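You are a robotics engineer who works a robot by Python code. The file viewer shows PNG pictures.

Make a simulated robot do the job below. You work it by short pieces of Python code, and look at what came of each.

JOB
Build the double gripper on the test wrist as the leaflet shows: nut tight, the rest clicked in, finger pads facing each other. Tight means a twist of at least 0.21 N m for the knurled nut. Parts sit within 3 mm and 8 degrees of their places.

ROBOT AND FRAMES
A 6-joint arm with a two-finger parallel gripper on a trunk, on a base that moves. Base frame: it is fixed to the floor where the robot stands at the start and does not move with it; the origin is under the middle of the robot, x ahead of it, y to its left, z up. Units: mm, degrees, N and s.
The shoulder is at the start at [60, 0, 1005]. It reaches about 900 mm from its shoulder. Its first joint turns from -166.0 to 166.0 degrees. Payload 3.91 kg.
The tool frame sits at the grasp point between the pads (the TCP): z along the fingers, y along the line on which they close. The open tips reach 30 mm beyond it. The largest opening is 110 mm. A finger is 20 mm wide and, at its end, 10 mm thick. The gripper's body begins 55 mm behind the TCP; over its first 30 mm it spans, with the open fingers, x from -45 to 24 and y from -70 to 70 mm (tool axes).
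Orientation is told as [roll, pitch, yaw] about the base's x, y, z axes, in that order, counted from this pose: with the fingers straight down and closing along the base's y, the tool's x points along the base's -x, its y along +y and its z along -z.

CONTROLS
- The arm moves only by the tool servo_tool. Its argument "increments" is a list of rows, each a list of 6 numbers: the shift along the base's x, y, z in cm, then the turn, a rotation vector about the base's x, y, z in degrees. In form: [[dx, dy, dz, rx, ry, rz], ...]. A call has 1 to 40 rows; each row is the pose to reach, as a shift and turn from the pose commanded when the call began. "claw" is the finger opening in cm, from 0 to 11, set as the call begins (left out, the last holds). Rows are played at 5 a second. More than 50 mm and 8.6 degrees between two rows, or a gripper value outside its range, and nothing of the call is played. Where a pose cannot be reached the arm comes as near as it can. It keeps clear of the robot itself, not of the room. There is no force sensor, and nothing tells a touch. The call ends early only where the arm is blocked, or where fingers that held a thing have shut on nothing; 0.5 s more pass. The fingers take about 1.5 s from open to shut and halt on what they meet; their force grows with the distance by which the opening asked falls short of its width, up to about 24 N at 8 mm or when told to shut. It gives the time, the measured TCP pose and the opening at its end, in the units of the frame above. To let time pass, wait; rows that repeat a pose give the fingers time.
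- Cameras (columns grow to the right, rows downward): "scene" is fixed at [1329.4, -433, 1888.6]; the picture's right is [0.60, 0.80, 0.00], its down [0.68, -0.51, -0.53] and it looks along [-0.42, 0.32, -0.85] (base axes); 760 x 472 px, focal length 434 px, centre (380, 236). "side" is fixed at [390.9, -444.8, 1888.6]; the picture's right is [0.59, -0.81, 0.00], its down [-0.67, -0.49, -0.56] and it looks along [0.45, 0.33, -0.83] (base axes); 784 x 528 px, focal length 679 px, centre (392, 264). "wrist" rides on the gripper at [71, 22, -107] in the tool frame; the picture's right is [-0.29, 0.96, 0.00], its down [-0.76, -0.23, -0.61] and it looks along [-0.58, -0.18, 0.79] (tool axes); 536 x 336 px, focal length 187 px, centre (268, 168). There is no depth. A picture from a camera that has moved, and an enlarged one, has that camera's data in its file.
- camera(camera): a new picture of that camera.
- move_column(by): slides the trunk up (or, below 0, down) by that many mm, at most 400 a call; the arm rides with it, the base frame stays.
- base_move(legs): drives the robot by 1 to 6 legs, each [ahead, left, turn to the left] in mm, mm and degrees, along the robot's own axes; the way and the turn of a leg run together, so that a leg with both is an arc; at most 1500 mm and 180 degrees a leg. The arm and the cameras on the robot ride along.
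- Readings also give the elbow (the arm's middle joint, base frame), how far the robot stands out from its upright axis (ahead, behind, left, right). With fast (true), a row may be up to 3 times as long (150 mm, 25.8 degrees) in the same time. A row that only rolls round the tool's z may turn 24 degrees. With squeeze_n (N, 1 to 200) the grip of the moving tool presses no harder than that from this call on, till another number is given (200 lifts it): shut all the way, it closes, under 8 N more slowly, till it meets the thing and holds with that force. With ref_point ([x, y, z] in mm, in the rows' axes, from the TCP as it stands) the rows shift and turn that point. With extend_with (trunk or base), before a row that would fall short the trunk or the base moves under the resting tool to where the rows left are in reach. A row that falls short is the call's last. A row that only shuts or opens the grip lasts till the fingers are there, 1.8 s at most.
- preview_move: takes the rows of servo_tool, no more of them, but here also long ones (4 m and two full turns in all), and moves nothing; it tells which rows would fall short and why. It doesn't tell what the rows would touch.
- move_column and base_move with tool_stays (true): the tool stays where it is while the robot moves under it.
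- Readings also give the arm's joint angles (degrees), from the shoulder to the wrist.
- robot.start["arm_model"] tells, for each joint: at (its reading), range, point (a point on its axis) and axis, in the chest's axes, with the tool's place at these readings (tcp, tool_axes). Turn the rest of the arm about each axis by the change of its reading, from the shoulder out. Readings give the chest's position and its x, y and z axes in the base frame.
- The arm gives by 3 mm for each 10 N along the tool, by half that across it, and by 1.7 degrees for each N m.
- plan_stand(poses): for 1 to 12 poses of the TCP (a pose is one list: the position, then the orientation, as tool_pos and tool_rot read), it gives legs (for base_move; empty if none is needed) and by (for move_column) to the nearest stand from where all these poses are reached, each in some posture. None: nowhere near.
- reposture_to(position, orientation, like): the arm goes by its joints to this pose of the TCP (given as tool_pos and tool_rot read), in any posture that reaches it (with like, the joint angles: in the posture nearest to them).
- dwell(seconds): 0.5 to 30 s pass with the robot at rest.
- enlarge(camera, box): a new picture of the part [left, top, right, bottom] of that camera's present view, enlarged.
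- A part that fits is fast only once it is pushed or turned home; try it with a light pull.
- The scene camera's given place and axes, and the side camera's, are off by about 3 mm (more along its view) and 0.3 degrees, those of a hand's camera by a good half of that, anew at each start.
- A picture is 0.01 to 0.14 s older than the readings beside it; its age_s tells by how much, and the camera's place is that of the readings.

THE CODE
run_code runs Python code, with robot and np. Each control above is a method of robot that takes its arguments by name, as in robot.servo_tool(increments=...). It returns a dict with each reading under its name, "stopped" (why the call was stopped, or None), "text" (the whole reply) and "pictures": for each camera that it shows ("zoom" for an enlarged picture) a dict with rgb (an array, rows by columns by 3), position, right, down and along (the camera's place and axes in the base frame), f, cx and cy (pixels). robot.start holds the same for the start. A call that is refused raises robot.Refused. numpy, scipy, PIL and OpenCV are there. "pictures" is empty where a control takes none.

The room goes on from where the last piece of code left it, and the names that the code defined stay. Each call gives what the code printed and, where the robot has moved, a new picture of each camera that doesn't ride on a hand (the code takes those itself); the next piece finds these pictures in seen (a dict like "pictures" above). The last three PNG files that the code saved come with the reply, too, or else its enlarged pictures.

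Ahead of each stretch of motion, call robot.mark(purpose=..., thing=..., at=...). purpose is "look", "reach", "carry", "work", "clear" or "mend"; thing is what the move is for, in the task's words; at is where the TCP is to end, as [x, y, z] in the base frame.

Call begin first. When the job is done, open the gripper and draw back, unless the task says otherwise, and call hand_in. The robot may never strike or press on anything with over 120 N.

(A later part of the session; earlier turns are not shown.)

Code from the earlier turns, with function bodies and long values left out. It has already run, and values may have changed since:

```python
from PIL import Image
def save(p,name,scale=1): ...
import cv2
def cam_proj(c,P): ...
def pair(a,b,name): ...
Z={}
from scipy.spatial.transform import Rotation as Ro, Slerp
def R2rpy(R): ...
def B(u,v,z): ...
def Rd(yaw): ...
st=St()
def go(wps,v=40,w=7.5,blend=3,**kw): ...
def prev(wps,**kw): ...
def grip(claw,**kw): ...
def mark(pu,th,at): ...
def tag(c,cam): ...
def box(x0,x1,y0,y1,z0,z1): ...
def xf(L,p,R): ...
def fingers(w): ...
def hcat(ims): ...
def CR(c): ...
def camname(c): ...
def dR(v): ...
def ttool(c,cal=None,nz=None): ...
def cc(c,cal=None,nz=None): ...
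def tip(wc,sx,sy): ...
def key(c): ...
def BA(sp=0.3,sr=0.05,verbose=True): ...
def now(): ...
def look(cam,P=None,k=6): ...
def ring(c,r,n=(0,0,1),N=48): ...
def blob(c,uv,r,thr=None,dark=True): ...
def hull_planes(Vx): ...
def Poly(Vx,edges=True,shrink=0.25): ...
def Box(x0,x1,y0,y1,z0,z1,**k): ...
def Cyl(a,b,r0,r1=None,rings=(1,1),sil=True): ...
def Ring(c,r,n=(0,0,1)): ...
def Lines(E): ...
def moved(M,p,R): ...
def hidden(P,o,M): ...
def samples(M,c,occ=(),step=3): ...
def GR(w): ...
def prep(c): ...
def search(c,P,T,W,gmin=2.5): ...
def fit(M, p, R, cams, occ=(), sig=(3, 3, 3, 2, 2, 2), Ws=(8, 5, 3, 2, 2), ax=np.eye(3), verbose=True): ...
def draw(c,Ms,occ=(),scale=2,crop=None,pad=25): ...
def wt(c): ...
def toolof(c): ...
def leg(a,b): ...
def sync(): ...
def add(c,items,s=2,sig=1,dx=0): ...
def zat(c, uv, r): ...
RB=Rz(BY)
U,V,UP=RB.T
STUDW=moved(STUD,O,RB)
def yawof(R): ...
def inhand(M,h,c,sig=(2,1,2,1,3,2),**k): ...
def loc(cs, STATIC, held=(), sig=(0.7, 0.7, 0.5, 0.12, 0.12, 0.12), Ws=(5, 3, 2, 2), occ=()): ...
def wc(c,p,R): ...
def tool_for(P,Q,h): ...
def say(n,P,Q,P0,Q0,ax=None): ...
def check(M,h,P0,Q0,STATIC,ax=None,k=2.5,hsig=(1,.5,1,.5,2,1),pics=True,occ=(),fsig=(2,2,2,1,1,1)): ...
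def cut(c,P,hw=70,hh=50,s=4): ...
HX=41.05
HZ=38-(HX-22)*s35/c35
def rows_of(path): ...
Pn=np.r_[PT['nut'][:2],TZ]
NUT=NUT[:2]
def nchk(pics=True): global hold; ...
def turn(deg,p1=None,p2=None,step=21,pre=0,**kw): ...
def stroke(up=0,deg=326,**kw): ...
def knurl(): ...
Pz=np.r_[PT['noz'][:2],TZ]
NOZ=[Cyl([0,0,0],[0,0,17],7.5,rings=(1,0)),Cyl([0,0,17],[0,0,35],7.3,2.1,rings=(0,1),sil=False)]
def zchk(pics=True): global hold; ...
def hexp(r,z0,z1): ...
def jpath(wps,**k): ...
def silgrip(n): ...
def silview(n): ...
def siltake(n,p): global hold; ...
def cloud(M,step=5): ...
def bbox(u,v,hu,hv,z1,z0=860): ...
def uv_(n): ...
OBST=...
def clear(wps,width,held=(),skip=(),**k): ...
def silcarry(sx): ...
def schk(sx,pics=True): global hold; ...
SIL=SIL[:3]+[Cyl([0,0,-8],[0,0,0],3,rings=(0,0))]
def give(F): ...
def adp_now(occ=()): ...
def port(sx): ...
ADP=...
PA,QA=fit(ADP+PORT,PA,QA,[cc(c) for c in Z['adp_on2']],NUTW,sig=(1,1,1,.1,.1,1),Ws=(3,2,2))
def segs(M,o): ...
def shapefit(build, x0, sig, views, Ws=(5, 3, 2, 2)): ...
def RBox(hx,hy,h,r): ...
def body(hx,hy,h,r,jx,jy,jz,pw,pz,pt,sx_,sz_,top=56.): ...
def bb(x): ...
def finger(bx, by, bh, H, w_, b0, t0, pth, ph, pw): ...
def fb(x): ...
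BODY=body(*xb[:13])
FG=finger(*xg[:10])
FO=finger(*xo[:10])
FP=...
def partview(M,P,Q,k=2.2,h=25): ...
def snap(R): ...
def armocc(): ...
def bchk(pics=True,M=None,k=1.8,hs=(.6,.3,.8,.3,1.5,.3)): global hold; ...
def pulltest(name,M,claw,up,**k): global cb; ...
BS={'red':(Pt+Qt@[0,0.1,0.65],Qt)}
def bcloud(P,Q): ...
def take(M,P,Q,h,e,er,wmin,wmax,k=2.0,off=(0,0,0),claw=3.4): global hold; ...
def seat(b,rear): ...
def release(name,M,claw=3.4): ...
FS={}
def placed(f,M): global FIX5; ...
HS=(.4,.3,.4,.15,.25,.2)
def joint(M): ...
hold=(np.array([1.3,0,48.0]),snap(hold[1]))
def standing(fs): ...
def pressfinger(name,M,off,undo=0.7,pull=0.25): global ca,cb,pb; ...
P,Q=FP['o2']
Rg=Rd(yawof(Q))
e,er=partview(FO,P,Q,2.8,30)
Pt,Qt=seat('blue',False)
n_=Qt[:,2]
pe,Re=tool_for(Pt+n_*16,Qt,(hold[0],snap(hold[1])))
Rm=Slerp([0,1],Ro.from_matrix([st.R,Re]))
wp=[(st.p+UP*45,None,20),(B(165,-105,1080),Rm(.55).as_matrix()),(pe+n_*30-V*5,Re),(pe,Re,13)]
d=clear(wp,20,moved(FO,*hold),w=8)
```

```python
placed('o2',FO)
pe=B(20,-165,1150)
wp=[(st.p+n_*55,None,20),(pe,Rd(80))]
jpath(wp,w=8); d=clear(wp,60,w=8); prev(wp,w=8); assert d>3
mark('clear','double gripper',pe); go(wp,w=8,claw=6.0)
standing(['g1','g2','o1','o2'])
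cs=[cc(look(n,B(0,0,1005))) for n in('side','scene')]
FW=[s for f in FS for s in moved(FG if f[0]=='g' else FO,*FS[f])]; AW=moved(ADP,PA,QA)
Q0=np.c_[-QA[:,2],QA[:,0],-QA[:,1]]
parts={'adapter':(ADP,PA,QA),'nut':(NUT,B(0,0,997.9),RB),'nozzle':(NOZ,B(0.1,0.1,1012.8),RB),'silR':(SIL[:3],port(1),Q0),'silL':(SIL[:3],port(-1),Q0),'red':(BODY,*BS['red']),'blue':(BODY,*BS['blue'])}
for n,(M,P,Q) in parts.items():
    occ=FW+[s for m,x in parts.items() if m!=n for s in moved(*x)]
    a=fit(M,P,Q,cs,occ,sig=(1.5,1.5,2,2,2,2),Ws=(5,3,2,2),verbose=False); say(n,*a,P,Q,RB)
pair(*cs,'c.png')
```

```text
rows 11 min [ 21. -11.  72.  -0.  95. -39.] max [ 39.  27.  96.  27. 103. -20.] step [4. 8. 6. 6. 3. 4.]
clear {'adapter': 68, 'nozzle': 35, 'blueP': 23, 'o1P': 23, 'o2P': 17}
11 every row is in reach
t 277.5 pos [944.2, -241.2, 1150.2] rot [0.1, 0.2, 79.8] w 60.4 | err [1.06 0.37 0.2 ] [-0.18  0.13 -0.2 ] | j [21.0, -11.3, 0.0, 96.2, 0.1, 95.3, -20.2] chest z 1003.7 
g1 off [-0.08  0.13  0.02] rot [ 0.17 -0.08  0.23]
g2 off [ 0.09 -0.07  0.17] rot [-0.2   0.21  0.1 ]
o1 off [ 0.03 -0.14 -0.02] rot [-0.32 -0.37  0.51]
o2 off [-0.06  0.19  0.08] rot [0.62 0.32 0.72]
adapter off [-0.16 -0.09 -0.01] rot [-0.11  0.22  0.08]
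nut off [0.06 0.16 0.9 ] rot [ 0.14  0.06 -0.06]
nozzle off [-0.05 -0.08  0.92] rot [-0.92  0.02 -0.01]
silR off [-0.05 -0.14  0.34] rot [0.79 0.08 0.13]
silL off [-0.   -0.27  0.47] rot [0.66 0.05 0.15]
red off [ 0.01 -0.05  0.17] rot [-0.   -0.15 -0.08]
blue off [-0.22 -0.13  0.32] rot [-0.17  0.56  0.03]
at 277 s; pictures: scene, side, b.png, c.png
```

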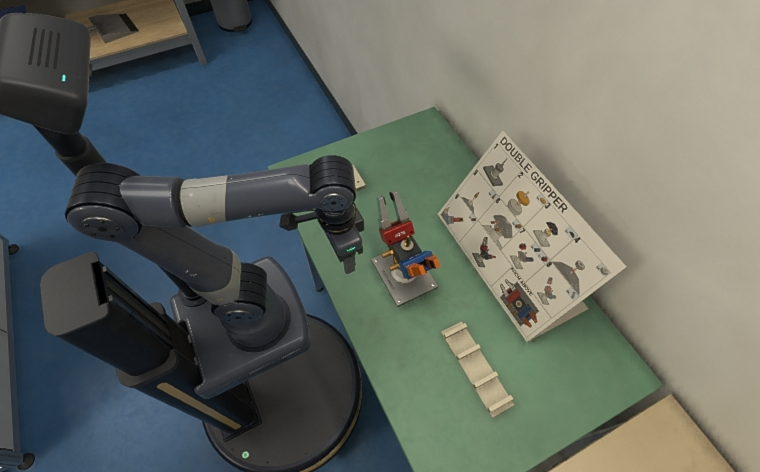

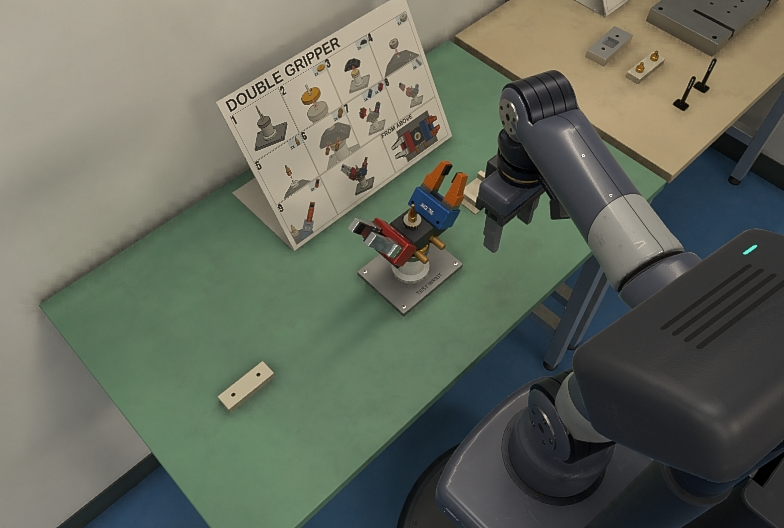

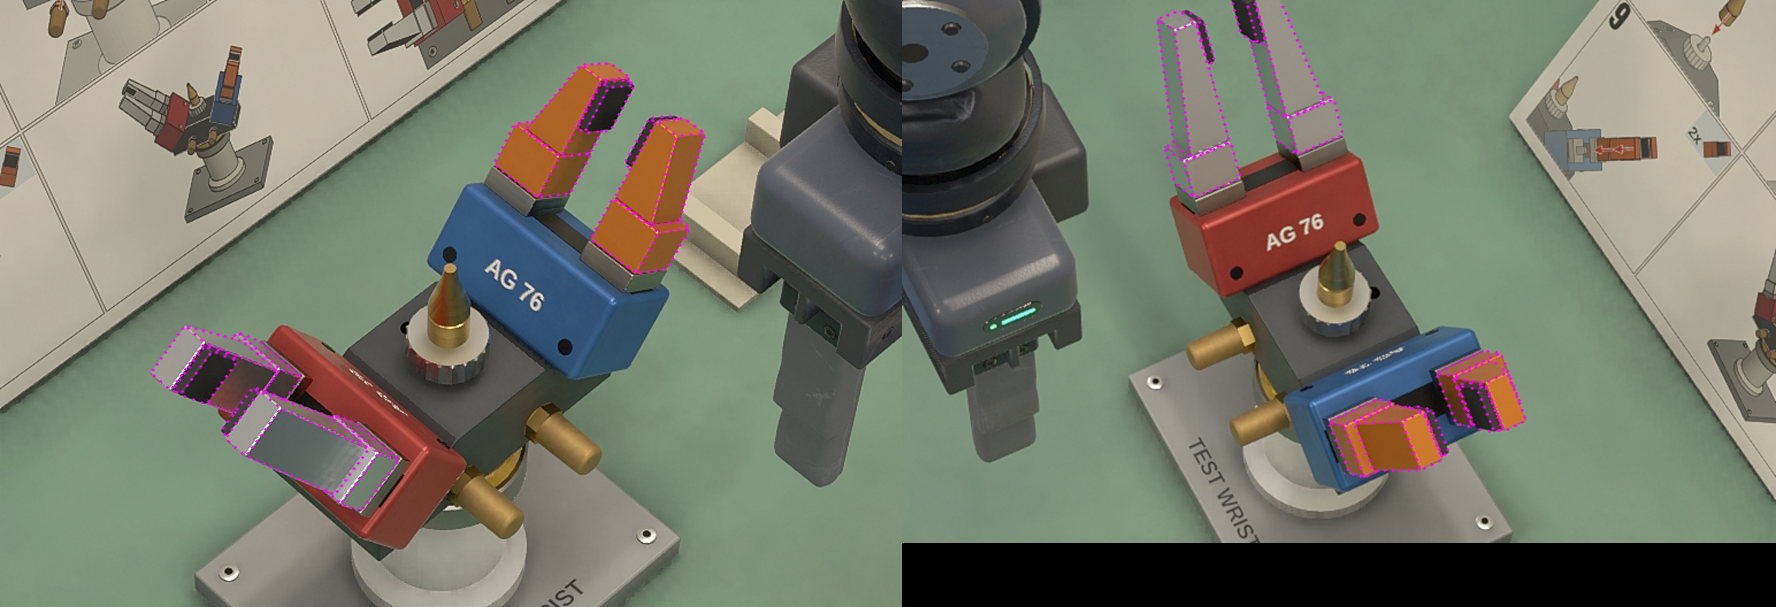

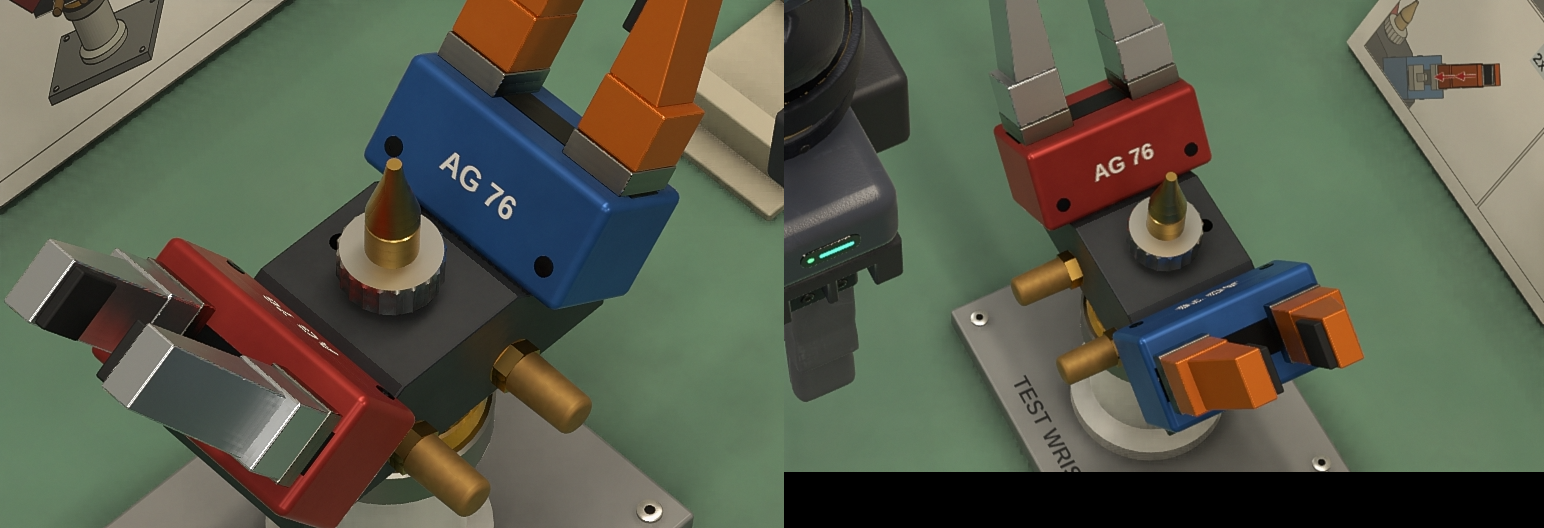

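```python
import glob,os,json
fs=sorted(glob.glob('**/*_zoom.png',recursive=True)); print(len(fs),fs[:2],Image.open(fs[-1]).info)
a=fit(NUT,B(0,0,997.9),RB,[cc(c) for c in Z['adp_on2']],STUDW,sig=(1.5,1.5,2,2,2,2),Ws=(5,3,2,2),verbose=False); say('nut after tightening',*a,B(0,0,997.9),RB)
a=fit(NUT,Pn,RB,[cc(c) for c in Z['nut']],sig=(1.5,1.5,2,2,2,2),Ws=(5,3,2,2),verbose=False); say('nut on the bench',*a,Pn,RB)
a=fit(NOZ,Pz,RB,[cc(c) for c in Z['nut']],sig=(1.5,1.5,2,2,2,2),Ws=(5,3,2,2),verbose=False); say('nozzle on the bench',*a,Pz,RB)
```

```text
313 ['pics/002_zoom.png', 'pics/003_zoom.png'] {}
nut after tightening off [-0.01  0.1   0.94] rot [ 0.06  0.19 -0.06]
nut on the bench off [ 0.06 -0.07  0.28] rot [-0.29  0.05  0.06]
nozzle on the bench off [ 0.04 -0.13  0.18] rot [-0.13  0.08 -0.01]
at 277 s; pictures: none, as the robot has not moved
```

```python
print(sorted(os.listdir('pics'))[:8])
c=cs[0]; u,v=cam_proj(c,B(0,0,1020))[0]
ref=Z['adp_on2'][0]; rc=cc(ref)
# find stored side enlargements by the adapter's left ring, with the nozzle's glint near its place
q=cam_proj(rc,PA+QA@[-HX,-12,HZ])[0]; qi=np.round(q).astype(int); T=ref['rgb'][qi[1]-75:qi[1]+40,qi[0]-90:qi[0]+40]
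g=cam_proj(rc,B(0,0,1020))[0]; found=[]
for f in fs:
    im=np.array(Image.open(f).convert('RGB'))
    if im.shape!=ref['rgb'].shape: continue
    m=cv2.matchTemplate(im,T,cv2.TM_CCOEFF_NORMED); _,s,_,l=cv2.minMaxLoc(m)
    if s>0.93 and 0<l[0]<m.shape[1]-1 and 0<l[1]<m.shape[0]-1:
        x,y=l; dx=.5*(m[y,x-1]-m[y,x+1])/(m[y,x-1]-2*s+m[y,x+1]); dy=.5*(m[y-1,x]-m[y+1,x])/(m[y-1,x]-2*s+m[y+1,x])
        found.append((f,im,g+np.array([x+dx,y+dy])-(qi-[90,75])))
def cutuv(im,uv,hw=40,hh=40,s=4):
    o=cv2.warpAffine(im,np.array([[s,0,hw*s-s*uv[0]],[0,s,hh*s-s*uv[1]]],float),(2*hw*s,2*hh*s),flags=cv2.INTER_CUBIC); o[::40,::4]=(0,255,255); return o
tiles=[]
for f,im,uv in found:
    t=cutuv(im,uv); p=t[150:260,230:270].reshape(-1,3).astype(float).mean(0)
    if p[0]-p[2]>30: tiles.append(t); print(f)
save(hcat(tiles[:4]+[cutuv(c['rgb'],(u,v))]),'a.png')
```

```text
['000_scene.json', '000_scene.png', '000_side.json', '000_side.png', '000_wrist.json', '000_wrist.png', '001_scene.json', '001_scene.png']
pics/295_zoom.png
pics/302_zoom.png
pics/333_zoom.png
pics/339_zoom.png
pics/345_zoom.png
pics/349_zoom.png
pics/355_zoom.png
pics/358_zoom.png
pics/365_zoom.png
pics/370_zoom.png
pics/390_zoom.png
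pics/397_zoom.png
pics/403_zoom.png
pics/408_zoom.png
at 277 s; pictures: a.png
```

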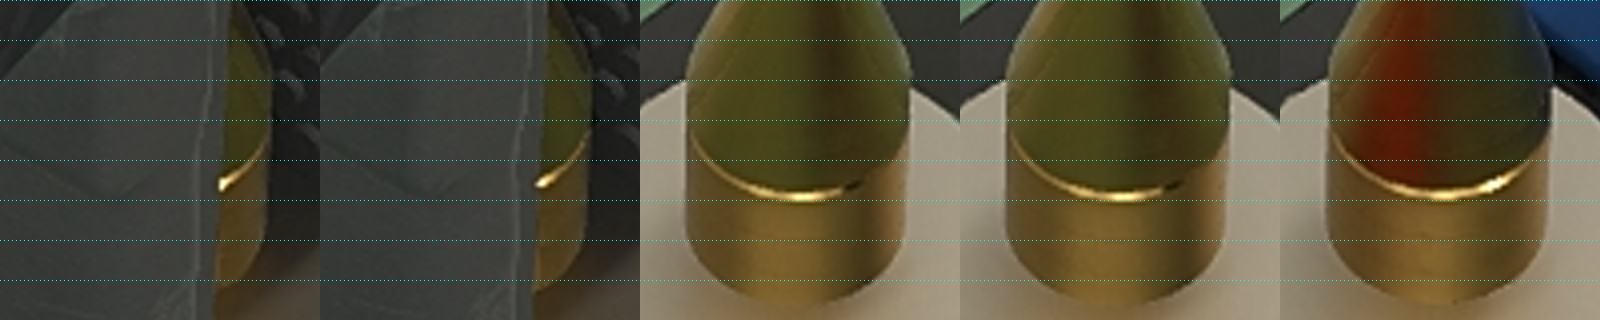

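Request:
hand_in()

```text
Handed in.
```

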